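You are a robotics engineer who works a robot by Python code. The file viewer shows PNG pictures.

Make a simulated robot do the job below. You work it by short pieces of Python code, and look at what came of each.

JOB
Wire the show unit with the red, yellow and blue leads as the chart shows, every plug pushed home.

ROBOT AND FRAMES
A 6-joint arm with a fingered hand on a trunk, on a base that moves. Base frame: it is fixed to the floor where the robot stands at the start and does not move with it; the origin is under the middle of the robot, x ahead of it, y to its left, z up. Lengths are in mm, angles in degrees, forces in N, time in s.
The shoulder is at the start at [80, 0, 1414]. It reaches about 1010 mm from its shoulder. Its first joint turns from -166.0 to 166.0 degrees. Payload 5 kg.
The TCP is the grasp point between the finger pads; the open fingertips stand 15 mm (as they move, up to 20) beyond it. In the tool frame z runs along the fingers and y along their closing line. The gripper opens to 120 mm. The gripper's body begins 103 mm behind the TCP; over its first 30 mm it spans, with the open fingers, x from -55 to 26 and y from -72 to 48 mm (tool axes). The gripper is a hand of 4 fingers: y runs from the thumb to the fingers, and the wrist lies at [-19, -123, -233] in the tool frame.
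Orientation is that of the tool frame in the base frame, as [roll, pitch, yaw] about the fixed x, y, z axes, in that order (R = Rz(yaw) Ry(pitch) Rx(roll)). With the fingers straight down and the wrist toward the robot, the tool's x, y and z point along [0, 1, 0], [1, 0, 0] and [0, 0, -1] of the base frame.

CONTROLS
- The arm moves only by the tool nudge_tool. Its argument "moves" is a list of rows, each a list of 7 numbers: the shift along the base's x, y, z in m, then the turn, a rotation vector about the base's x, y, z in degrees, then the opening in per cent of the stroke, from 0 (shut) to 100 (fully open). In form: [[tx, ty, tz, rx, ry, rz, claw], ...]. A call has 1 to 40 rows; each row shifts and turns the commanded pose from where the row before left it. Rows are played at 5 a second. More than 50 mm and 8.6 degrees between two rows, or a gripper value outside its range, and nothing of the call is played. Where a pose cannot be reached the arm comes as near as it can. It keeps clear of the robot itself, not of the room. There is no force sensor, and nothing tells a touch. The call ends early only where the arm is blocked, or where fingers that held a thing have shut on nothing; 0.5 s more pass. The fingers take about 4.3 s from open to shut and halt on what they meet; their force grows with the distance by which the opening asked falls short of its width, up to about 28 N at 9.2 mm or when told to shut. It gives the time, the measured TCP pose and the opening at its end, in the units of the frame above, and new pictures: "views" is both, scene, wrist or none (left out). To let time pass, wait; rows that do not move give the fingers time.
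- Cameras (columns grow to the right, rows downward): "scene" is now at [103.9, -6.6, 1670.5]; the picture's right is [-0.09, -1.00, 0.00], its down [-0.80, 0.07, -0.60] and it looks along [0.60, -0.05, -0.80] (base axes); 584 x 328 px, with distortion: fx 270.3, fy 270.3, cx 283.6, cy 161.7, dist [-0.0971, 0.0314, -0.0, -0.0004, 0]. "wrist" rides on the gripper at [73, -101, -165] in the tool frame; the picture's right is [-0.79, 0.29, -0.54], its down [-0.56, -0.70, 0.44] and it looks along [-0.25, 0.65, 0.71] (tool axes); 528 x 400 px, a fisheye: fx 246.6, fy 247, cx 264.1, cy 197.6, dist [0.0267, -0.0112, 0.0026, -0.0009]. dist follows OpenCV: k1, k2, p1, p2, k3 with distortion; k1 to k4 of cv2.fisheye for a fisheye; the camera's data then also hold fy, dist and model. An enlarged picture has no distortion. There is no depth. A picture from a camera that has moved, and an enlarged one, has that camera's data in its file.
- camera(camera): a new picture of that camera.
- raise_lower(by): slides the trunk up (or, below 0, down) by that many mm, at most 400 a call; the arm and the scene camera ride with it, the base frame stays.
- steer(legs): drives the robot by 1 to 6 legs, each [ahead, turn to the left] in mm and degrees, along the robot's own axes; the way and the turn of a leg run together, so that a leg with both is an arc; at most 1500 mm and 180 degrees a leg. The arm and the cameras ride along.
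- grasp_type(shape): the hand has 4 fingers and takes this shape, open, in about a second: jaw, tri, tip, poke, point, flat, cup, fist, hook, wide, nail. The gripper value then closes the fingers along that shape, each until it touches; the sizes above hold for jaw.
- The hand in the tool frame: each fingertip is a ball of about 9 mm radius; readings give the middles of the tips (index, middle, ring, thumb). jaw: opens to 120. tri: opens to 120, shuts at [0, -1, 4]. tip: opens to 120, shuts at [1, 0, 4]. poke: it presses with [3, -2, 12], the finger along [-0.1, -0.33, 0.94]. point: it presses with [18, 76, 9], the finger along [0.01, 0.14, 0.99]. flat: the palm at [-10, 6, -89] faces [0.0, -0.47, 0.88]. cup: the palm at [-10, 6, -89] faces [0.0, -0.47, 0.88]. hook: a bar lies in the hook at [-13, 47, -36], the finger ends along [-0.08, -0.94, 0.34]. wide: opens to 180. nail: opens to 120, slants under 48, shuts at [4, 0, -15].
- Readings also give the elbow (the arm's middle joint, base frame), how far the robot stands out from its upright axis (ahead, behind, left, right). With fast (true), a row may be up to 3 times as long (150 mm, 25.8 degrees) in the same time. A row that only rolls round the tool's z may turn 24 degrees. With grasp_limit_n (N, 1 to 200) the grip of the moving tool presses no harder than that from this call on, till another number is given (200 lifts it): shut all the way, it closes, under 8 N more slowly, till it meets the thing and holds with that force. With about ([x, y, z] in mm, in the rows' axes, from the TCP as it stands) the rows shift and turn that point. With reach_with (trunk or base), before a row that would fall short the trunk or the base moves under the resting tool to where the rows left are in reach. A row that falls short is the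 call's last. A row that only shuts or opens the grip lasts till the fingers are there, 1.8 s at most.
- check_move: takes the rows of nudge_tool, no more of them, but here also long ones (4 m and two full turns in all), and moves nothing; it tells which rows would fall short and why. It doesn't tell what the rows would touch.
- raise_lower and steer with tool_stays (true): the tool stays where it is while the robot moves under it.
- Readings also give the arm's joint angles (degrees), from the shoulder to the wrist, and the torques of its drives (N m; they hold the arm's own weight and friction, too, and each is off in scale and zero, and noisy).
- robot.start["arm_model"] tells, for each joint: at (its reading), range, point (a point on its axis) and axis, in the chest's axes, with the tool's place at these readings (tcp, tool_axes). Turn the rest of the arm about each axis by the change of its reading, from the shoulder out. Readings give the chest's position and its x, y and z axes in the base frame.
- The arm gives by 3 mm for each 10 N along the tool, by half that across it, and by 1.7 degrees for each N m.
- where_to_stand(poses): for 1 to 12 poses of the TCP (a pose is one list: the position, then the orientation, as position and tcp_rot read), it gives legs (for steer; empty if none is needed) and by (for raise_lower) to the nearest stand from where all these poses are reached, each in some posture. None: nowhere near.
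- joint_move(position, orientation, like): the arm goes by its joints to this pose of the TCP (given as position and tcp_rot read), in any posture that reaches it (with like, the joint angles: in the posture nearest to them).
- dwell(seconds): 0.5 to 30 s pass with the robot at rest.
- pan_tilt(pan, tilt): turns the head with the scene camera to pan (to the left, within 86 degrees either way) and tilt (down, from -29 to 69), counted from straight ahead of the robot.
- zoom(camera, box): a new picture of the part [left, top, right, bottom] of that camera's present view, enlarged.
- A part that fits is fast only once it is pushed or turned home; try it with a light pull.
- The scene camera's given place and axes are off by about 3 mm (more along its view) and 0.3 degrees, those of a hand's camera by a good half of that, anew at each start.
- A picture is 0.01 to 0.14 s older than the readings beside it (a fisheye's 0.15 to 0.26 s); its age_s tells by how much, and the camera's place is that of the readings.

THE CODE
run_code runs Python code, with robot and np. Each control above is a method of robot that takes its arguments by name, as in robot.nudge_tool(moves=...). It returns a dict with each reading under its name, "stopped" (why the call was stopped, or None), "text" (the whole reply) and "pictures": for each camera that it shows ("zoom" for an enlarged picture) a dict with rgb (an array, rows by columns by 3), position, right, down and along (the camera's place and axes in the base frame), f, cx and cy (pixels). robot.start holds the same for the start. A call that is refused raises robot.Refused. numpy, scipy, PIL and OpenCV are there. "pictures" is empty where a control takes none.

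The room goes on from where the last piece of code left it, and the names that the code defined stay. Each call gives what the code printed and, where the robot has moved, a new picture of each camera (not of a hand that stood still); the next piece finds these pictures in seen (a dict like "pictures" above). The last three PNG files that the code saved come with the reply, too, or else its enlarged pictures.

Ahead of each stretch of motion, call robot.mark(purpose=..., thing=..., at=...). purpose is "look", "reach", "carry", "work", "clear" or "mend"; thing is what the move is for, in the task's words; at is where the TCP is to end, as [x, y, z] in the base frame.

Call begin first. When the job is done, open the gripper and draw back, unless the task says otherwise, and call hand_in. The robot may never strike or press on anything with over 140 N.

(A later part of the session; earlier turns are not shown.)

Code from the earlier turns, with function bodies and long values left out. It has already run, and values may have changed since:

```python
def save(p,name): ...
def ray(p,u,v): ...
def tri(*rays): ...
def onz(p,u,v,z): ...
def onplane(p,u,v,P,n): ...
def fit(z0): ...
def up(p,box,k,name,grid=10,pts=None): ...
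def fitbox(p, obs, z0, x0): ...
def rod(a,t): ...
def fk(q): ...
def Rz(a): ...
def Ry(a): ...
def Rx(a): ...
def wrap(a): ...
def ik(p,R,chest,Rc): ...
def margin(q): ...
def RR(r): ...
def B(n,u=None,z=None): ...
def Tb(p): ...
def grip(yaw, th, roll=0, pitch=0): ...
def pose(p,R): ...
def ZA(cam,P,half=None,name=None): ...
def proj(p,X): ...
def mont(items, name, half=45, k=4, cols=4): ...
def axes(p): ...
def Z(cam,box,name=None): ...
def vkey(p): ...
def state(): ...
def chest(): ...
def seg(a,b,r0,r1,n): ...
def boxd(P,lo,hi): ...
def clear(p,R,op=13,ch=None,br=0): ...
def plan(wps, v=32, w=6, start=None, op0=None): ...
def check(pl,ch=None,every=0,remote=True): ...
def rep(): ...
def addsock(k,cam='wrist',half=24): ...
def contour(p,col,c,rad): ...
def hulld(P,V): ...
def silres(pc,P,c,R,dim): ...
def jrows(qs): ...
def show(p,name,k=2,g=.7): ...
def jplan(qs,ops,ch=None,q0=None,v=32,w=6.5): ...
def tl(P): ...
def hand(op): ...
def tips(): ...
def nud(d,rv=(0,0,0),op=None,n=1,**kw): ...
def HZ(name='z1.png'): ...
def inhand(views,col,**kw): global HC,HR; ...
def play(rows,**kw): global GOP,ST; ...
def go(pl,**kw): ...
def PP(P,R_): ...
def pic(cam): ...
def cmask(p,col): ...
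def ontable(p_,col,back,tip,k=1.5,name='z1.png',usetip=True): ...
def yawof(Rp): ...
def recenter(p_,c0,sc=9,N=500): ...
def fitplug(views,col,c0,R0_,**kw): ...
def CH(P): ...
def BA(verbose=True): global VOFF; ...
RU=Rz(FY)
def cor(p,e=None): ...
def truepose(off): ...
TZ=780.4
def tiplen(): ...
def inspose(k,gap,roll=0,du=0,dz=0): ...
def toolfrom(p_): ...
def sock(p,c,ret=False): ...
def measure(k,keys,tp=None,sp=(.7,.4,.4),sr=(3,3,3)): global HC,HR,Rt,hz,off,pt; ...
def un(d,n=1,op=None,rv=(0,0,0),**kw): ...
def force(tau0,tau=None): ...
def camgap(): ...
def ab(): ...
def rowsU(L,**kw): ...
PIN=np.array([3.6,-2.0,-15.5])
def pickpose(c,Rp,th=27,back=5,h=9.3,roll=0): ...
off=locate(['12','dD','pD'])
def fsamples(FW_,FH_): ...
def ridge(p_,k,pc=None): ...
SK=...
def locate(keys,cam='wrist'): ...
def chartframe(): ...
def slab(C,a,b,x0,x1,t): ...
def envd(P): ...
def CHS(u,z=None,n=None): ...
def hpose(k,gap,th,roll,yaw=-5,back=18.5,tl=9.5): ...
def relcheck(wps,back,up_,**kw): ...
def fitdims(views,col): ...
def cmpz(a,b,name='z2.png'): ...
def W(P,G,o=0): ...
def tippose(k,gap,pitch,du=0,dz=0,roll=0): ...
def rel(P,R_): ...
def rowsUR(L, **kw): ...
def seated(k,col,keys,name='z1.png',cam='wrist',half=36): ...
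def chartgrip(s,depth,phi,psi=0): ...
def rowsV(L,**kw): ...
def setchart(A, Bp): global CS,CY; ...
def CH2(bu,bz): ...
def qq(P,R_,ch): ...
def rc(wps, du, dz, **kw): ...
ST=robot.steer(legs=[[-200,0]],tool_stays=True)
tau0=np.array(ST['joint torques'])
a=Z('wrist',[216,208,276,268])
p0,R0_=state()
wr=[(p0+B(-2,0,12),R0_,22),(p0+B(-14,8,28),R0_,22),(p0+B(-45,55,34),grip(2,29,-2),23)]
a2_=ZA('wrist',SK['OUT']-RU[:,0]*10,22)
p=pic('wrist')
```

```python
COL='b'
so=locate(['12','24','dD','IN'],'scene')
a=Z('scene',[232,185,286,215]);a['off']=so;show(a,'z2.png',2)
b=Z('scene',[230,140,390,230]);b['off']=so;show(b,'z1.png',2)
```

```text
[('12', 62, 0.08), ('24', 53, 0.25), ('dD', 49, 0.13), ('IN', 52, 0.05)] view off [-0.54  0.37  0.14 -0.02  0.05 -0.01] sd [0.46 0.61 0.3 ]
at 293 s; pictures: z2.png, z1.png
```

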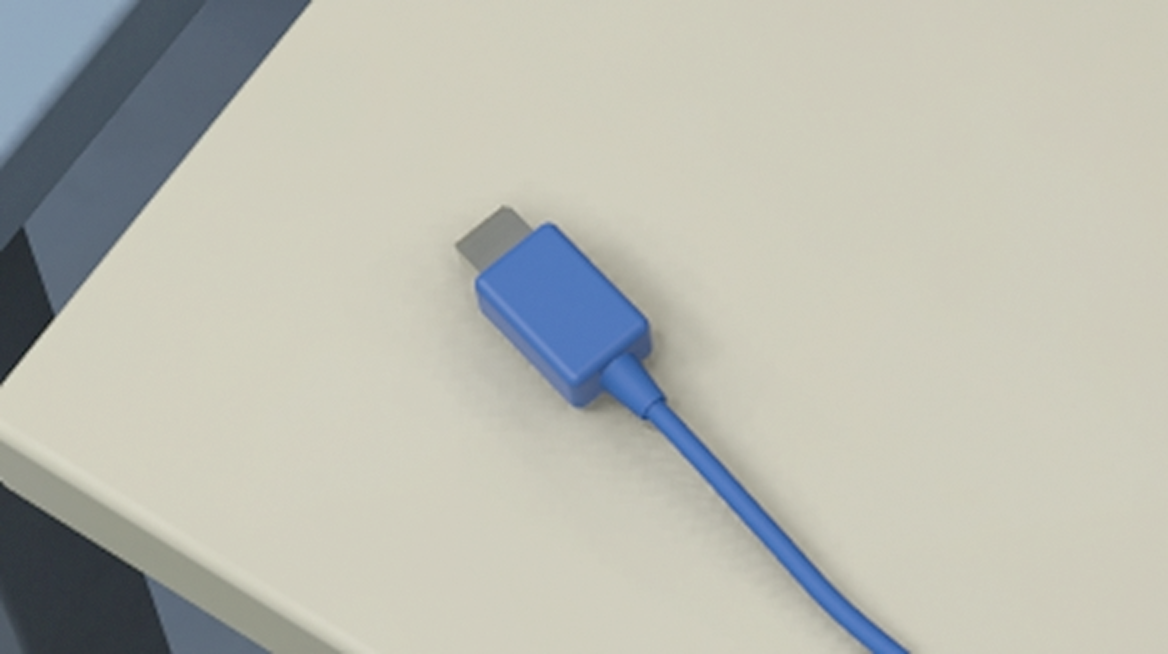

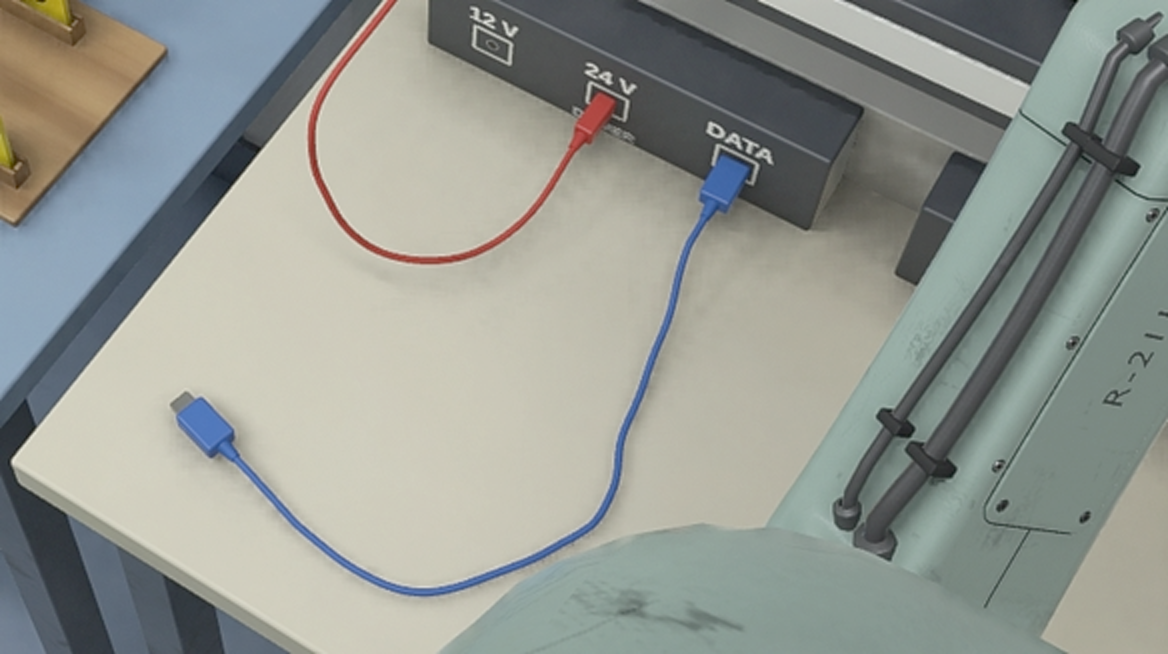

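```python
cB2,RB2=ontable(a,'b',(615,368),(480,226),k=2,name='z2.png')
pg,G=pickpose(cB2,RB2,29,back=6)
wy=[W((850,-90,1070),grip(20,29,0,-4),23),W((740,130,915),grip(52,29),23),(pg+[0,0,24],G,23)]
pl=plan(wy,v=34,w=7);check(pl,every=4)
robot.mark(purpose='reach',thing='blue lead, free plug',at=pg.tolist())
if go(pl):
    a=ZA('wrist',cB2,40)
    cB2,RB2,_=fitplug([(a,None)],'b',np.r_[cB2[:2],TZ+6.4],RB2,sp=(4,4,.5),sr=(2,1.5,8))
```

```text
d [ 0.18  0.05  0.06 -1.68  1.45  0.01] sd [0.26 0.16 0.58 0.54 0.66 0.21] dim [27.66 17.64 11.95  2.08  9.3 ] shift [0. 0.] cost 20.1
centre [708.67 252.16 786.66] tip [715.08 274.38 786.07] roll,pitch,yaw [-1.68  1.45 73.9 ]
0 [ 919. -207. 1122.] [  94.   25.  113.  -35. -101.   73.] (129.3, 'index') (51.8, 'tips')
4 [ 874. -123. 1075.] [ 88.  11. 124. -29. -95.  73.] (168.5, 'index') (91.3, 'index')
8 [ 825.  -34. 1019.] [ 79.  -1. 128. -26. -86.  75.] (249.6, 'index') (131.1, 'index')
12 [778.  55. 958.] [ 68.  -9. 126. -27. -78.  78.] (332.6, 'curl') (165.5, 'index')
16 [741. 142. 892.] [ 56. -12. 118. -27. -69.  81.] (407.7, 'curl') (192.1, 'index')
20 [715. 228. 818.] [ 48. -10. 104. -28. -56.  83.] (482.0, 'palm') (209.1, 'index')
22 [710. 250. 798.] [ 46.  -9.  99. -28. -52.  83.] (498.9, 'palm') (212.2, 'index')
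23 rows; joint margin 14.0 {'chart': (129.3, 'index', 0), 'unit': (51.8, 'tips', 0), 'table': (20.6, 'tips', 22), 'blue': (130.9, 'thumb', 22), 'wall': (545.3, 'index', 0)}
every row is in reach
fingertips at the last pose, as now bent (base frame): [[671.0, 373.0, 813.0], [638.0, 344.0, 842.0], [632.0, 321.0, 841.0], [626.0, 378.0, 816.0]]
23 rows; joint margin 14.0 {'chart': (129.3, 'index', 0), 'unit': (51.8, 'tips', 0), 'table': (20.6, 'tips', 22), 'blue': (130.9, 'thumb', 22), 'wall': (545.3, 'index', 0)}
t 298.1 TCP(table) [708.59 247.75 799.6 ] rot [180.0, -29.0, 80.6] open 26.8 stopped None
 tips [4.1, 23.4, -13.6] [2.9, -23.5, -17.2] q [45.6, -9.0, 0.0, 99.3, -28.0, -52.7, 83.6] tau [0.92, 5.32, 0.51, 7.62, -0.55, 1.51, 0.13]
d [ 0.77 -0.43 -0.11  0.77 -0.48  0.39] sd [0.08 0.19 0.35 1.66 0.72 0.37] dim [27.66 17.64 11.95  2.08  9.3 ] shift [ 0. -0.] cost 42.8
centre [709.3  252.78 786.68] tip [715.56 275.05 786.29] roll,pitch,yaw [-0.89  0.98 74.3 ]
at 298 s; pictures: scene, wrist, z2.png, z1.png
```

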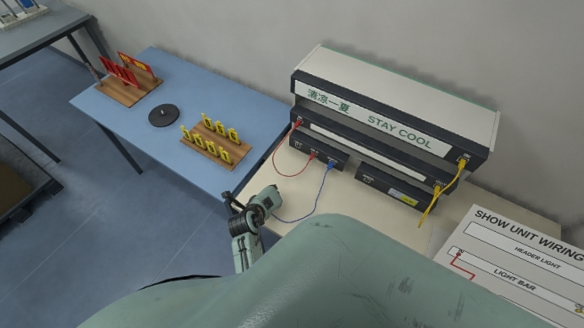

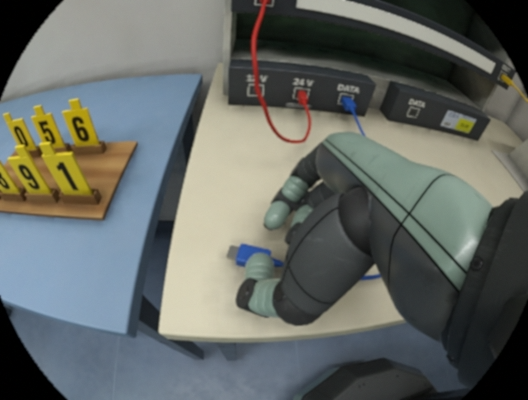

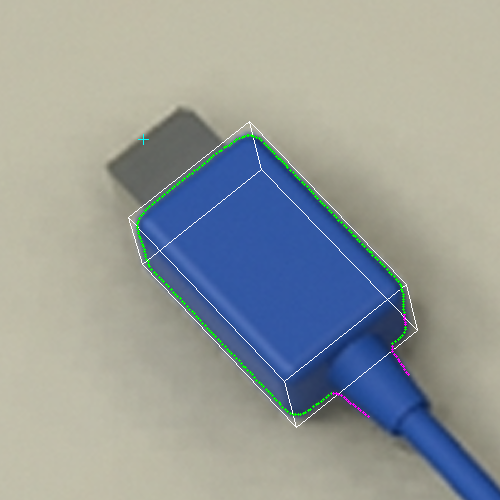

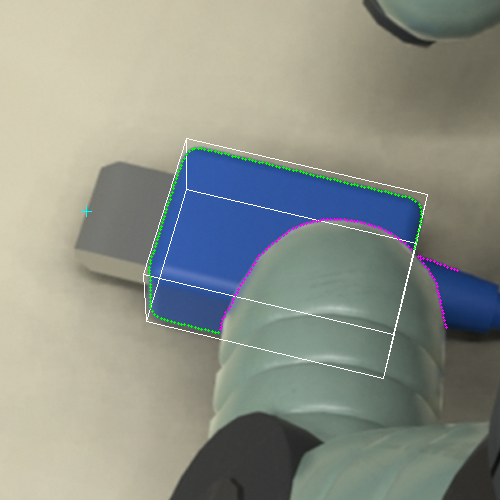

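```python
pg,G=pickpose(cB2,RB2,29,back=5.5)
robot.mark(purpose='reach',thing='blue lead, free plug',at=pg.tolist())
tau0=np.array(ST['joint torques'])
go(plan([(pg-[0,0,.8],G,23)],v=9,w=3));print(force(tau0))
a=HZ('z2.png');pt,Rt=toolfrom(a)
c,Rp,_=fitplug([(a,None)],'b',np.r_[cB2[:2],TZ+6.4],RB2,sp=(2,2,.4),sr=(2,1.5,4));print('pinch-centre',((pt+Rt@PIN-c)@Rp).round(1))
```

```text
5 rows; joint margin 48.0 {'chart': (496.5, 'palm', 3), 'unit': (211.2, 'index', 4), 'table': (-4.2, 'tips', 4), 'blue': (130.1, 'thumb', 4), 'wall': (685.1, 'arm', 0)}
t 299.6 TCP(table) [713.38 251.4  774.1 ] rot [-180.0, -29.0, 81.0] open 26.9 stopped None
 tips [4.3, 21.9, -15.4] [2.9, -23.5, -17.2] q [45.9, -7.9, 0.0, 94.2, -29.0, -48.7, 85.2] tau [-0.16, 5.06, 0.6, 6.81, -0.39, 1.01, -0.05]
[-1.76 -0.42 -0.98]
d [0.53 0.04 0.27 0.42 0.75 0.55] sd [0.07 0.18 0.28 1.76 0.66 0.38] dim [27.66 17.64 11.95  2.08  9.3 ] shift [0. 0.] cost 37.3
centre [709.4  253.31 787.06] tip [715.45 275.62 786.36] roll,pitch,yaw [-0.46  1.74 74.84]
pinch-centre [-4.1 -1.7  3.7]
at 300 s; pictures: scene, wrist, z2.png, z1.png
```

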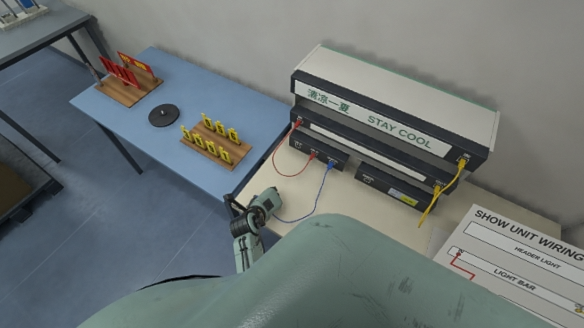

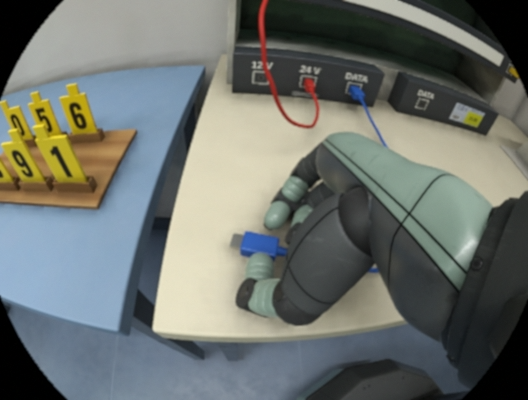

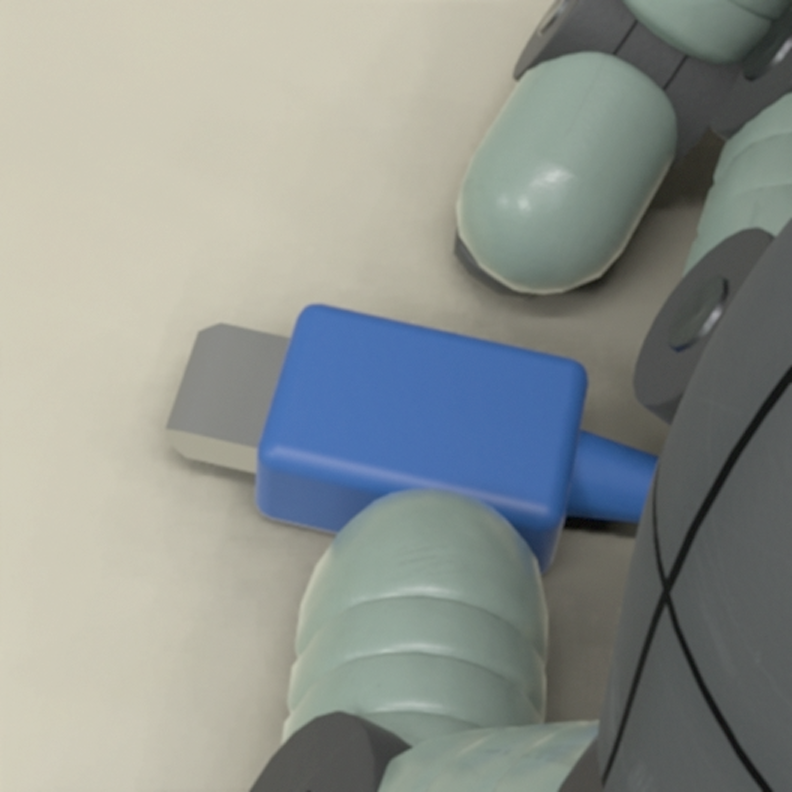

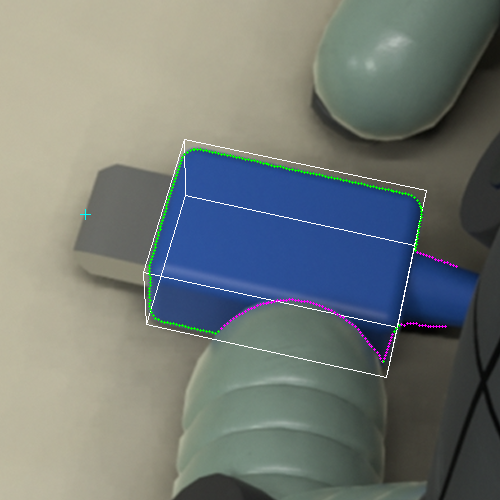

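```python
d=(-1.5*Rp[:,0]+1.2*Rp[:,1]+[0,0,-1.6])/1000
play([[*d,0,0,0,23],[0,0,0,0,0,0,0],[0,0,0,0,0,0,0]],grasp_limit_n=6);print(force(tau0))
hb0=a=HZ('z2.png');pt,Rt=toolfrom(a)
c,Rp,_=fitplug([(a,None)],'b',np.r_[c[:2],TZ+6.4],Rp,sp=(2,2,.4),sr=(2,2,5));print('pinch-centre',((pt+Rt@PIN-c)@Rp).round(1))
HC=Rt.T@(c-pt);HR=Rt.T@Rp;print(HC,HR[:,0])
p0,R0_=state()
Pi,Ri=inspose('pD',35,0)
wy=[(p0+B(2,-6,22),R0_,0),W((745,170,870),grip(50,28),0),W((800,50,900),grip(18,28),0),W((870,-45,850),grip(-4,28),0),(Pi,Ri,0)]
pl=plan(wy,v=24,w=6.5);check(pl,every=4)
```

```text
t 301.5 TCP(table) [712.62 250.63 774.7 ] rot [180.0, -29.1, 81.1] open 13.7 stopped None
 tips [4.6, 13.8, -14.9] [3.9, -18.9, -17.5] q [45.9, -8.2, 0.0, 94.3, -29.1, -48.5, 85.4] tau [0.6, 4.71, 0.55, 5.78, -0.62, 0.58, -0.03]
[ 0.32 -1.29 -3.48]
d [-1.   -1.64  0.63  0.1   0.45  1.29] sd [0.07 0.19 0.28 1.76 0.69 0.4 ] dim [27.66 17.64 11.95  2.08  9.3 ] shift [-0.    0.01] cost 42.4
centre [710.72 251.94 787.48] tip [716.27 274.37 786.59] roll,pitch,yaw [-0.32  2.2  76.12]
pinch-centre [-5.6  0.6  3. ]
[  6.83  -1.97 -10.07] [ 0.85 -0.11  0.52]
0 [713. 249. 783.] [ 46.  -8.  96. -28. -50.  84.] (495.3, 'palm') (212.8, 'index')
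4 [732. 206. 837.] [ 49.  -9. 106. -29. -61.  85.] (463.0, 'palm') (198.7, 'index')
8 [761. 144. 865.] [ 53.  -7. 109. -36. -74.  95.] (410.4, 'curl') (182.9, 'index')
12 [789.  78. 882.] [ 58.  -4. 108. -40. -83. 103.] (359.3, 'curl') (170.1, 'index')
16 [824.  13. 876.] [ 65.   2. 101. -43. -88. 110.] (293.0, 'index') (146.7, 'index')
20 [870. -45. 837.] [ 72.  10.  85. -44. -86. 120.] (239.6, 'index') (102.8, 'tips')
24 [922. -65. 798.] [ 75.  17.  67. -47. -76. 131.] (217.5, 'index') (50.4, 'tips')
25 rows; joint margin 27.1 {'chart': (217.5, 'index', 24), 'unit': (50.4, 'tips', 24), 'table': (5.2, 'tips', 0), 'blue': (134.5, 'thumb', 0), 'wall': (684.1, 'arm', 3)}
every row is in reach
fingertips at the last pose, as now bent (base frame): [[913.0, 98.0, 811.0], [871.0, 113.0, 846.0], [849.0, 114.0, 841.0], [909.0, 131.0, 812.0]]
at 301 s; pictures: scene, wrist, z2.png, z1.png
```

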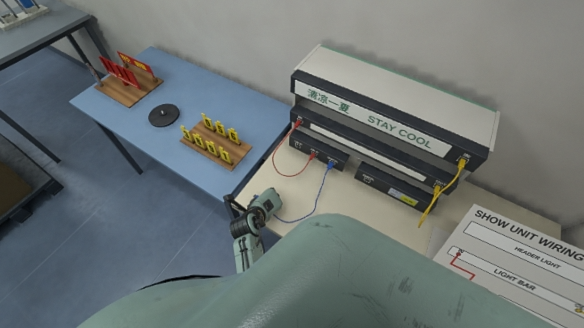

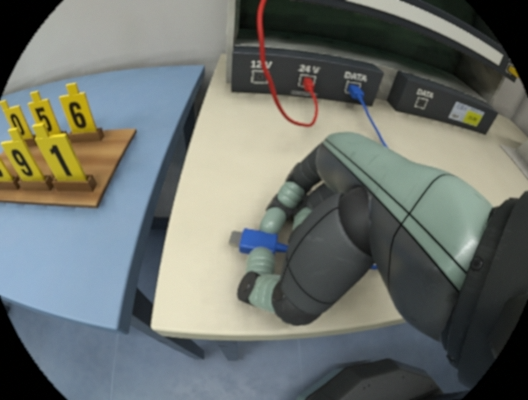

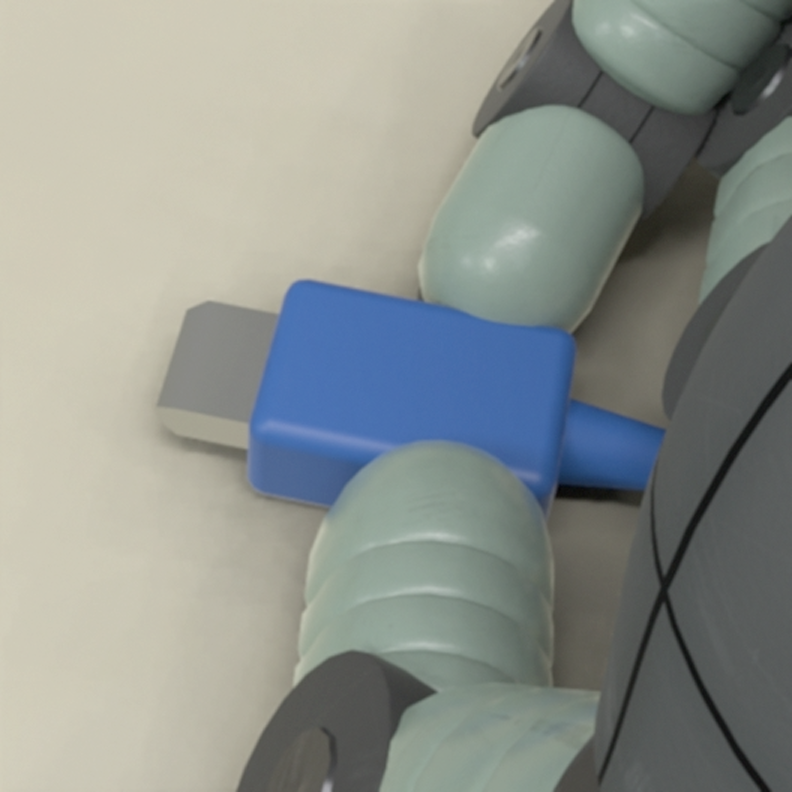

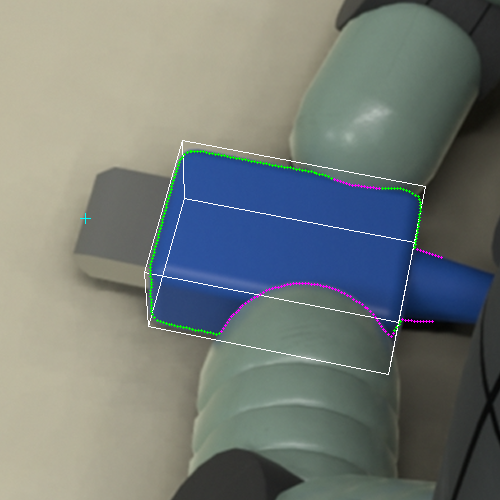

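```python
wy=[(p0+B(2,-6,22),R0_,0),W((752,165,868),grip(52,28),0),W((820,55,890),grip(20,28),0),W((880,-40,852),grip(-2,28),0),W((912,-62,818),grip(-4,28),0)]
robot.mark(purpose='carry',thing='blue lead to the price strip DATA socket',at=wy[-1][0].tolist())
if go(plan(wy,v=22,w=6)):
    e=measure('pD',['pD','dD'],sp=(1.5,.6,1.),sr=(6,10,4));print(camgap())
    b=Z('scene',[270,140,430,230]);show(b,'s.png',2)
```

```text
26 rows; joint margin 29.4 {'chart': (218.8, 'index', 25), 'unit': (56.4, 'cam', 25), 'table': (4.5, 'tips', 0), 'blue': (134.3, 'thumb', 0), 'wall': (684.0, 'arm', 3)}
t 307.2 TCP(table) [913.9  -63.34 799.7 ] rot [-179.8, -28.0, 7.4] open 12.8 stopped None
 tips [5.5, 14.8, -13.2] [3.9, -18.9, -17.5] q [75.8, 16.0, 0.0, 70.2, -44.6, -76.8, 123.6] tau [-0.22, 13.34, 0.59, 7.23, -1.27, 0.41, 0.18]
[('pD', 62, 0.03), ('dD', 28, 0.04)] view off [-0.97 -1.09 -0.06 -0.03  0.22  0.1 ] sd [0.17 0.27 0.13]
d [-0.12 -0.58 -0.57  2.12 -1.32 -0.7 ] sd [0.08 0.22 0.35 3.47 0.88 0.57] dim [27.66 17.64 11.95  2.08  9.3 ] shift [-0.  0.] cost 45.3
centre [915.55 -62.64 811.7 ] tip [938.66 -61.93 810.86] roll,pitch,yaw [2.08 2.08 1.76]
HC [ 6.48 -1.38 -9.61] [ 0.86 -0.1   0.5 ]
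TIP-SOCKET (n,u,z) [-42.51   1.65   0.43] rpy [2.08 2.08 2.62]
75.44765330940618
at 307 s; pictures: scene, wrist, z2.png, z1.png, s.png
```

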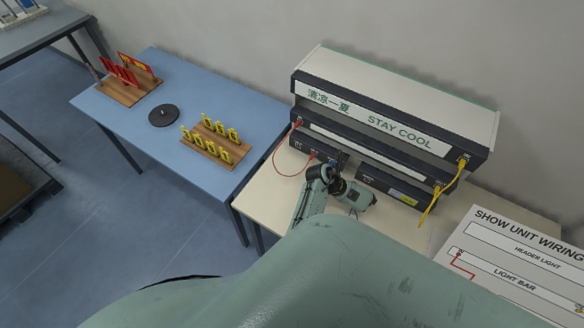

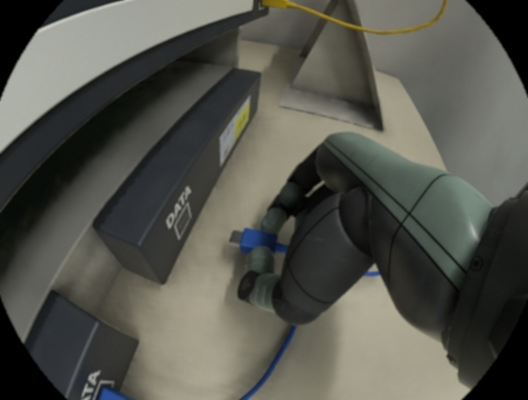

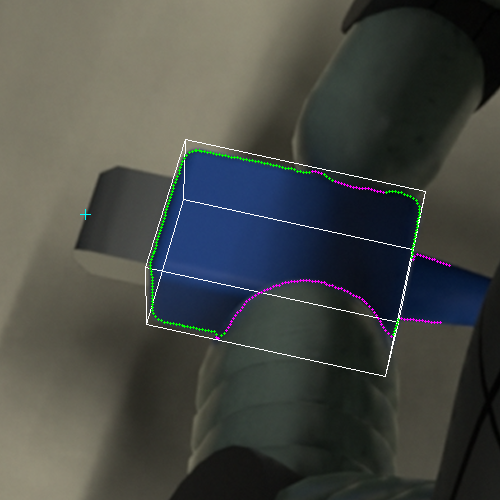

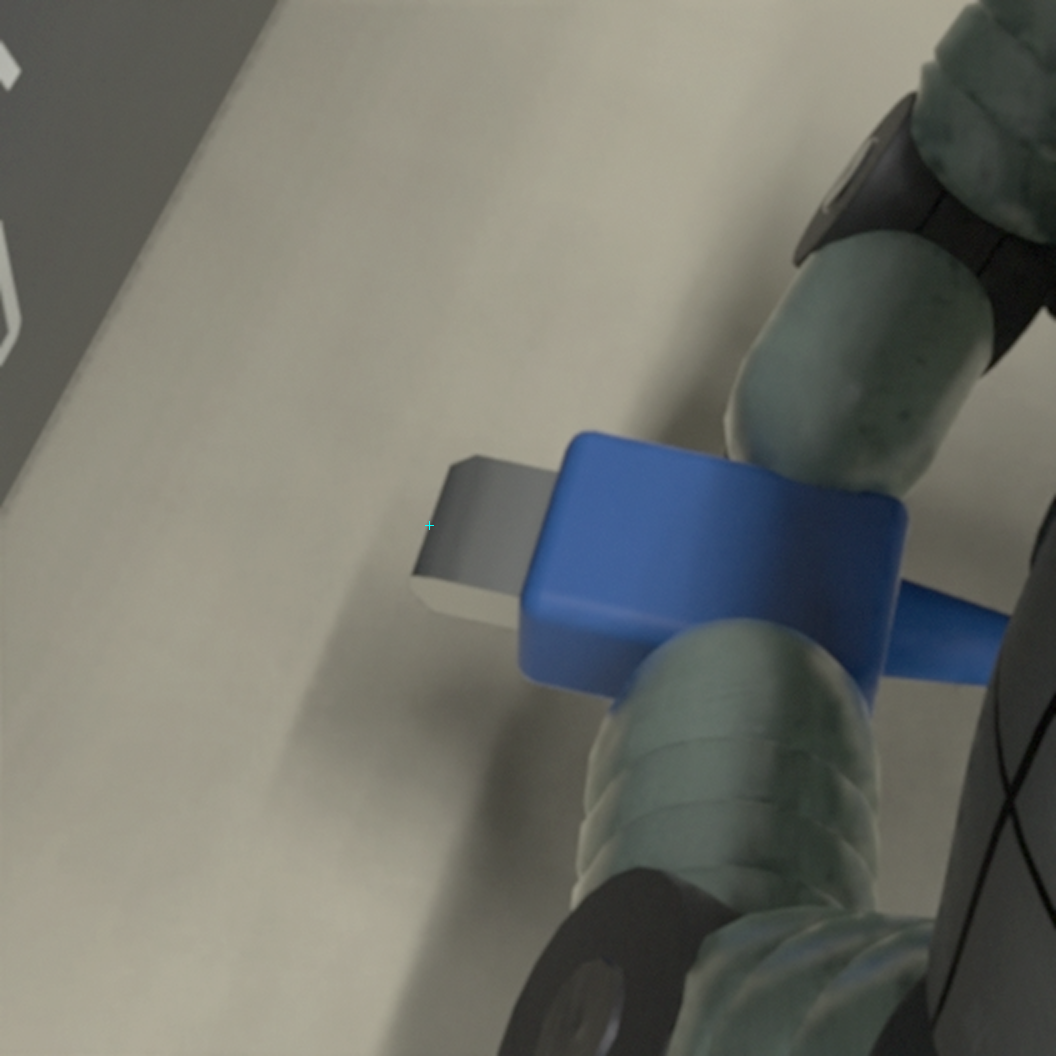

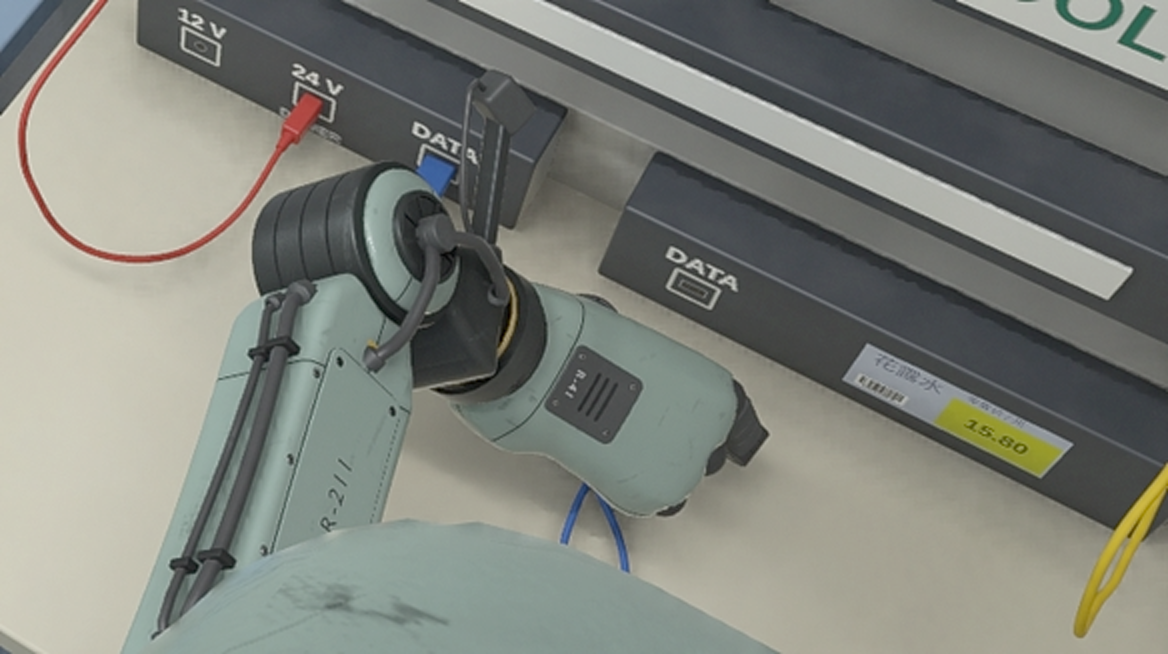

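```python
P,R_=rel(*tippose('pD',8,0,roll=1))
robot.mark(purpose='carry',thing='blue plug to the price strip DATA socket',at=P.tolist())
go(plan([(P,R_,0)],v=10,w=3))
e=measure('pD',['pD'],sp=(.6,.3,.3),sr=(2,3,3));print(camgap())
```

```text
6 rows; joint margin 38.4 {'chart': (217.9, 'index', 5), 'unit': (23.9, 'tips', 5), 'table': (20.3, 'tips', 5), 'blue': (298.3, 'wrist', 5), 'wall': (692.5, 'index', 0)}
t 308.8 TCP(table) [947.12 -65.93 798.4 ] rot [178.9, -29.7, 5.3] open 12.9 stopped None
 tips [5.5, 14.8, -13.2] [3.9, -18.9, -17.5] q [76.0, 22.6, 0.0, 58.9, -47.4, -74.5, 130.0] tau [0.03, 14.94, 0.57, 7.05, -1.26, 0.25, 0.19]
[('pD', 61, 0.03)] view off [-1.14 -0.22  0.42 -0.    0.12  0.08] sd [0.44 0.67 0.65]
d [ 0.18  0.07 -0.23  0.03 -0.29 -0.33] sd [0.08 0.15 0.22 1.8  0.83 0.53] dim [27.66 17.64 11.95  2.08  9.3 ] shift [ 0. -0.] cost 46.9
centre [950.36 -65.7  809.53] tip [973.48 -66.25 809.49] roll,pitch,yaw [ 0.96  0.11 -1.35]
HC [ 6.52 -1.47 -9.33] [ 0.86 -0.09  0.49]
TIP-SOCKET (n,u,z) [-7.63 -2.15 -0.94] rpy [ 0.96  0.11 -0.5 ]
40.779496106738435
at 309 s; pictures: scene, wrist, z2.png, z1.png
```

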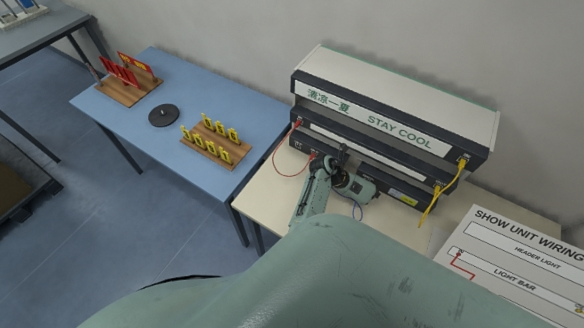

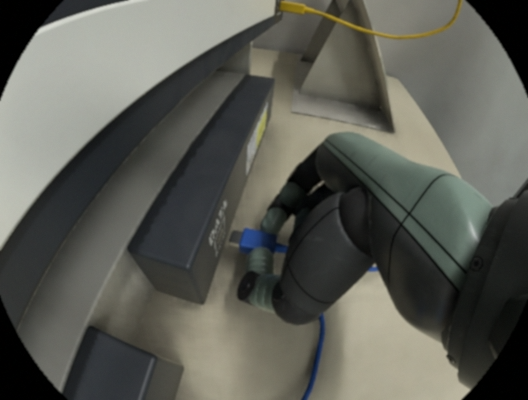

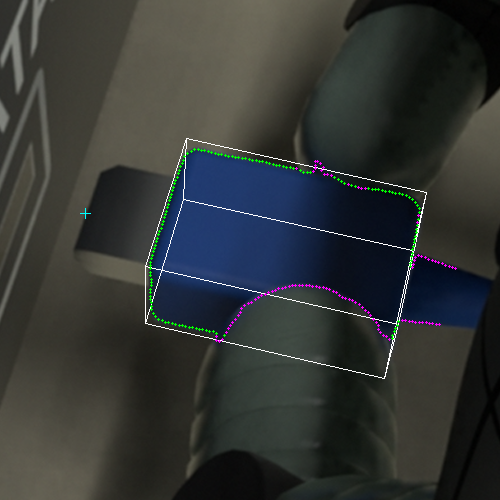

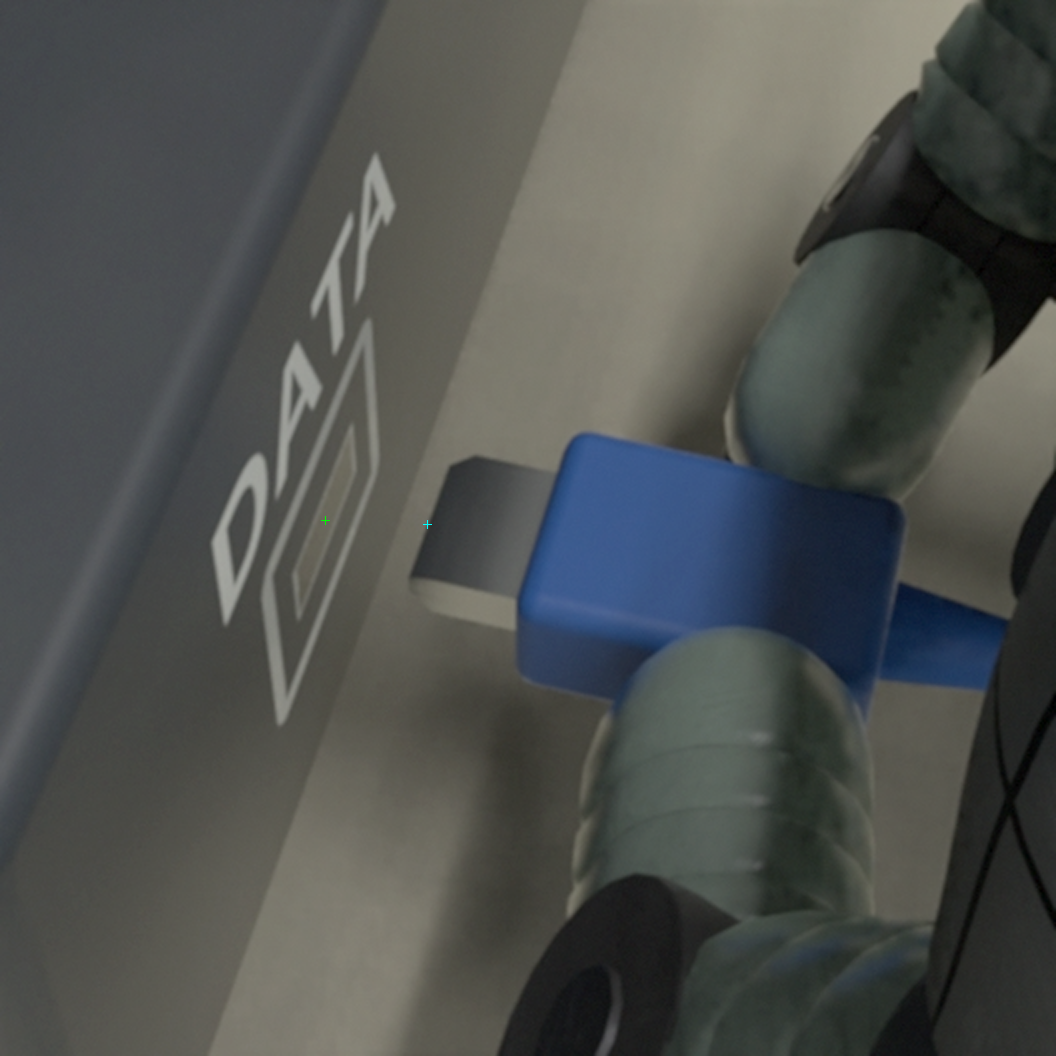

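```python
tau0=np.array(ST['joint torques'])
robot.mark(purpose='work',thing='blue plug into the price strip DATA socket',at=(state()[0]+RU@np.array([18,1.5,0])).tolist())
rowsU([(2.5,1.4,.3),(3,0,0),(2.5,0,0),(1.3,0,0)]);print(force(tau0))
e=measure('pD',['pD'],sp=(.7,.4,.3),sr=(3,3,3));print(camgap())
```

```text
t 310.0 TCP(table) [956.8  -64.35 798.1 ] rot [178.9, -29.7, 5.3] open 13.0 stopped None
 tips [5.5, 14.8, -13.2] [3.9, -18.9, -17.5] q [76.0, 24.3, 0.0, 56.2, -47.6, -73.9, 130.7] tau [0.65, 15.4, 0.55, 7.23, -1.18, 0.52, 0.13]
[ 2.01 -0.57 -1.48]
[('pD', 48, 0.03)] view off [ 0.15 -0.4   0.72  0.05  0.2   0.12] sd [0.48 0.84 0.92]
d [-0.31 -0.22 -0.02  0.03 -2.74  1.01] sd [0.07 0.16 0.22 2.61 0.77 0.51] dim [27.66 17.64 11.95  2.08  9.3 ] shift [-0.  0.] cost 45.0
centre [959.53 -63.66 809.84] tip [982.64 -63.79 810.92] roll,pitch,yaw [ 0.85 -2.67 -0.32]
HC [ 6.26 -1.23 -9.46] [ 0.89 -0.11  0.45]
TIP-SOCKET (n,u,z) [1.49 0.44 0.49] rpy [ 0.85 -2.67  0.54]
31.539178992076337
at 310 s; pictures: scene, wrist, z2.png, z1.png
```

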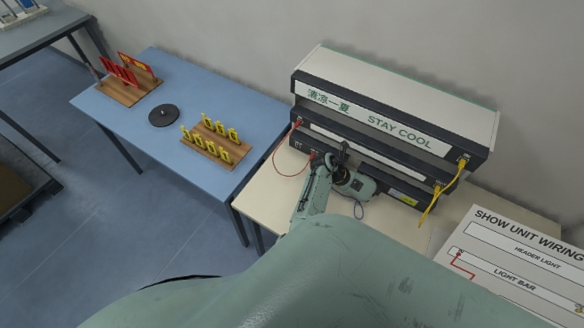

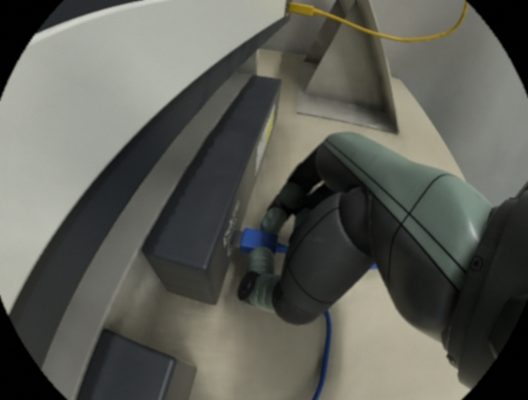

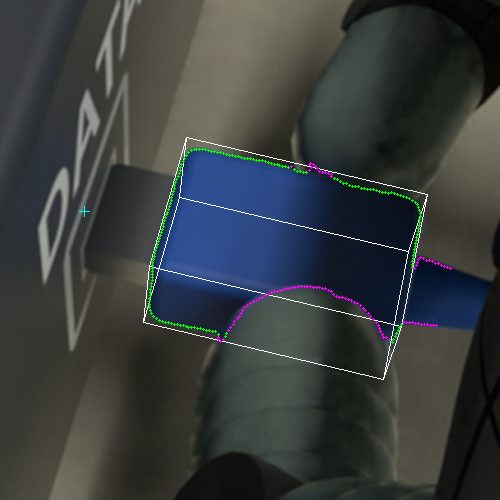

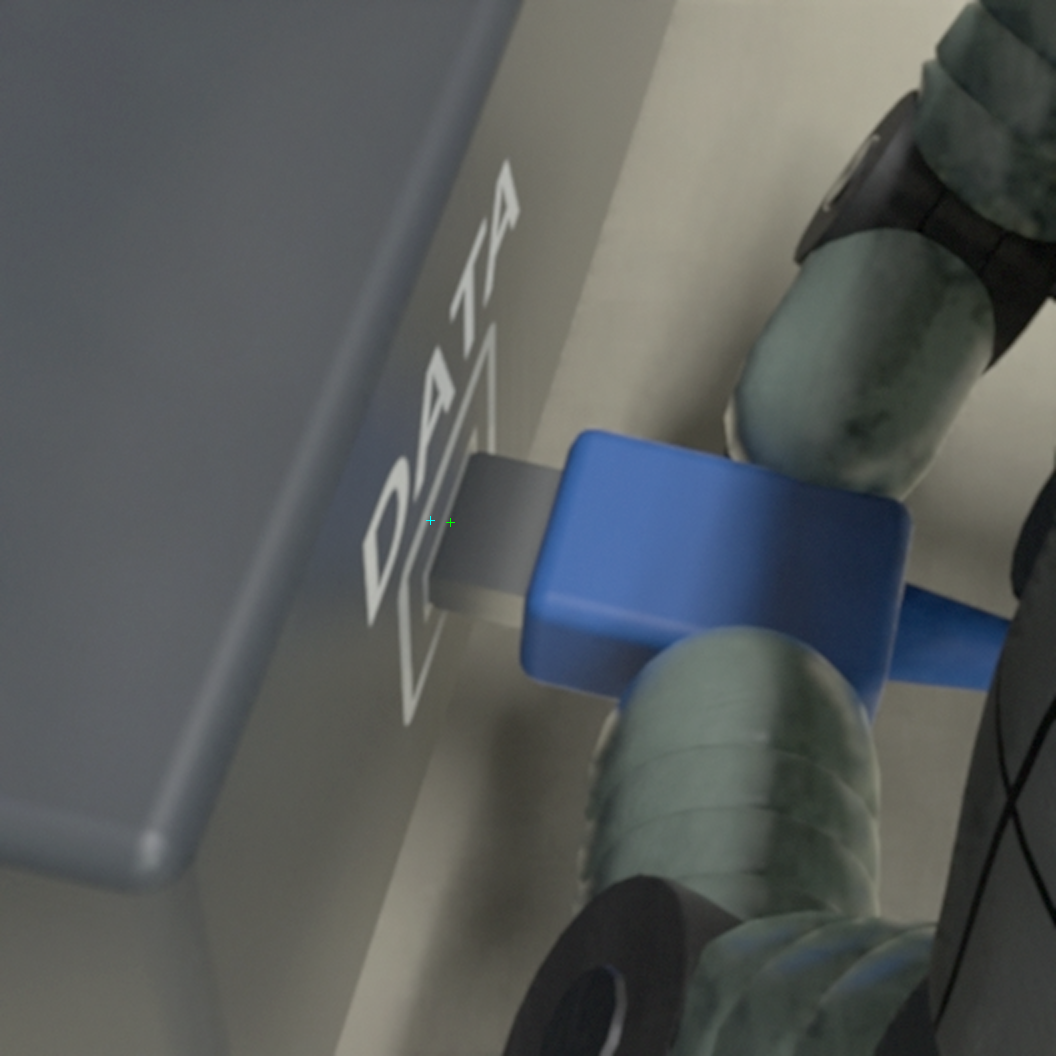

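```python
rowsU([(.7,0,.4),(.7,0,.3),(1,0,.2),(2,.3,0),(2,.3,0),(2,.3,0)],grasp_limit_n=23)
print(force(tau0))
a=Z('wrist',[205,190,305,290]);show(a,'z1.png',2)
pt,Rt=toolfrom(dict(a,off=off));print(camgap())
```

```text
t 311.7 TCP(table) [963.07 -64.04 799.2 ] rot [178.9, -29.8, 5.3] open 12.0 stopped None
 tips [6.6, 13.8, -14.1] [3.4, -16.4, -18.1] q [76.1, 25.5, 0.0, 54.4, -47.8, -73.3, 131.1] tau [-0.02, 19.44, 0.34, 8.75, -1.62, 2.68, 0.46]
[12.43 -0.42 -3.73]
27.655283492618633
at 312 s; pictures: scene, wrist, z1.png
```

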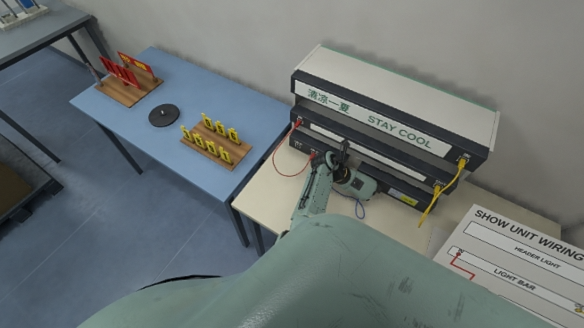

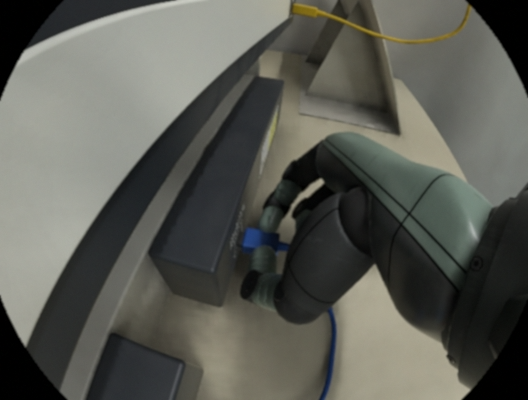

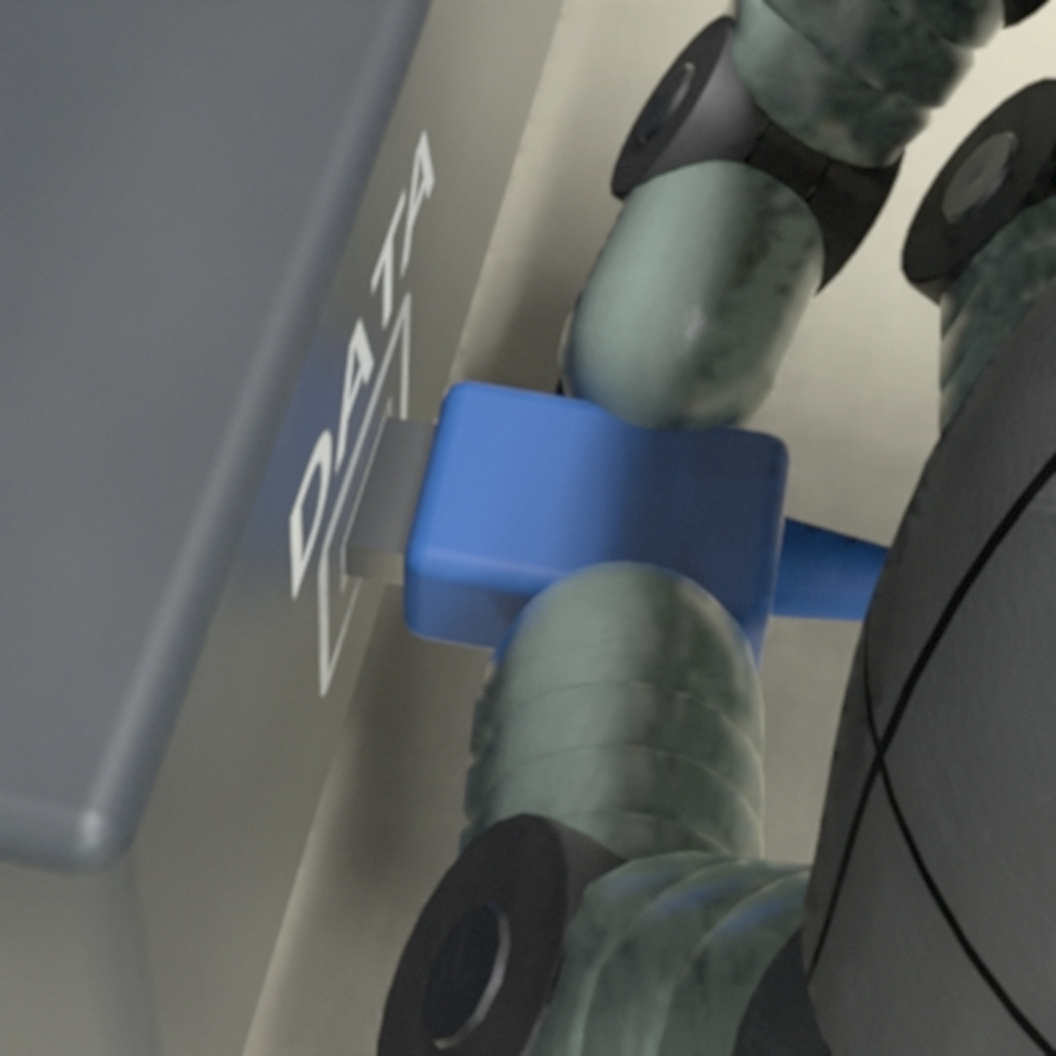

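```python
rowsU([(1,1.2,.4),(2.5,.8,.3),(2.5,.4,0),(2,.2,0),(1.2,0,0)])
print(force(tau0))
a=Z('wrist',[222,210,282,270]);show(a,'z1.png',2)
pt,Rt=toolfrom(dict(a,off=off));print(camgap())
```

```text
t 312.8 TCP(table) [967.18 -62.29 799.2 ] rot [179.1, -29.7, 5.0] open 12.1 stopped None
 tips [7.1, 15.5, -13.8] [1.8, -16.7, -18.0] q [76.1, 27.0, 0.0, 51.8, -48.1, -72.9, 132.1] tau [-1.93, 23.01, 0.43, 10.28, -1.67, 4.49, 0.45]
[19.48  2.15 -4.85]
20.7625485353683
at 313 s; pictures: scene, wrist, z1.png
```

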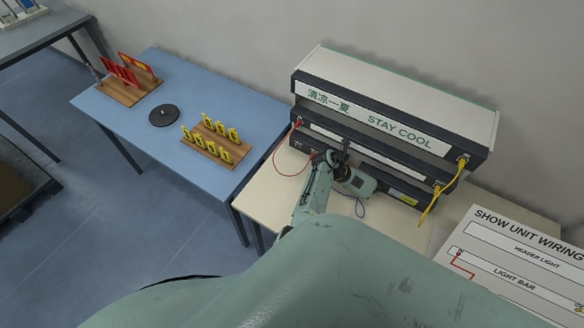

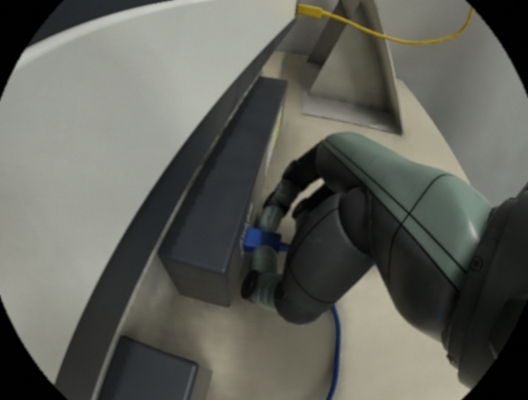

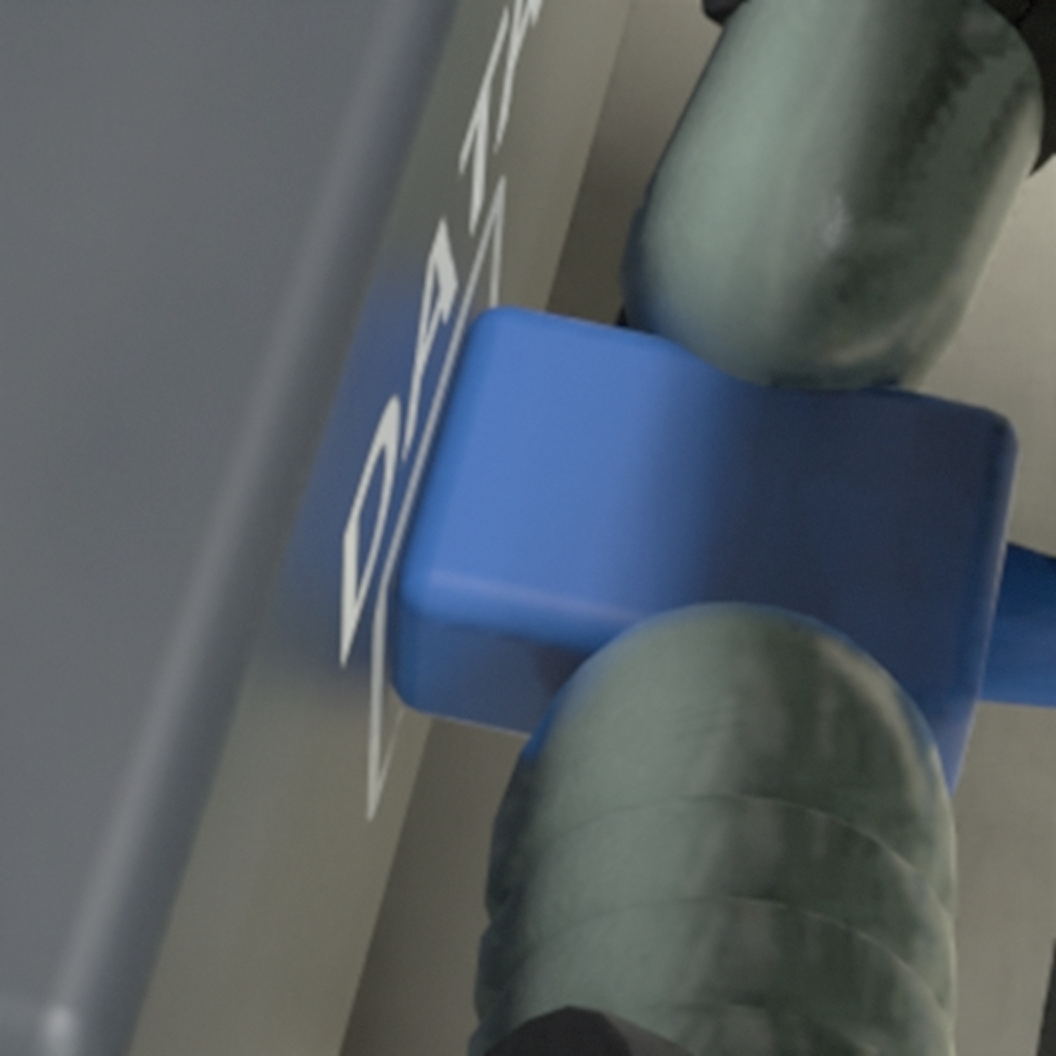

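```python
rowsU([(-3.5,-.7,0),(-3.5,-.7,-.2),(-3,-.6,-.2),(-2,0,0)]);print(force(tau0))
a=Z('wrist',[218,208,278,268]);show(a,'z1.png',2)
```

```text
t 314.1 TCP(table) [964.75 -61.72 799.9 ] rot [179.0, -30.0, 5.2] open 10.8 stopped None
 tips [5.3, 13.8, -13.3] [5.0, -17.3, -17.1] q [76.0, 25.6, 0.0, 54.4, -47.8, -73.4, 131.3] tau [0.91, 15.11, 0.46, 6.33, -1.21, -0.87, 0.11]
[-4.93 -0.55  2.3 ]
at 314 s; pictures: scene, wrist, z1.png
```

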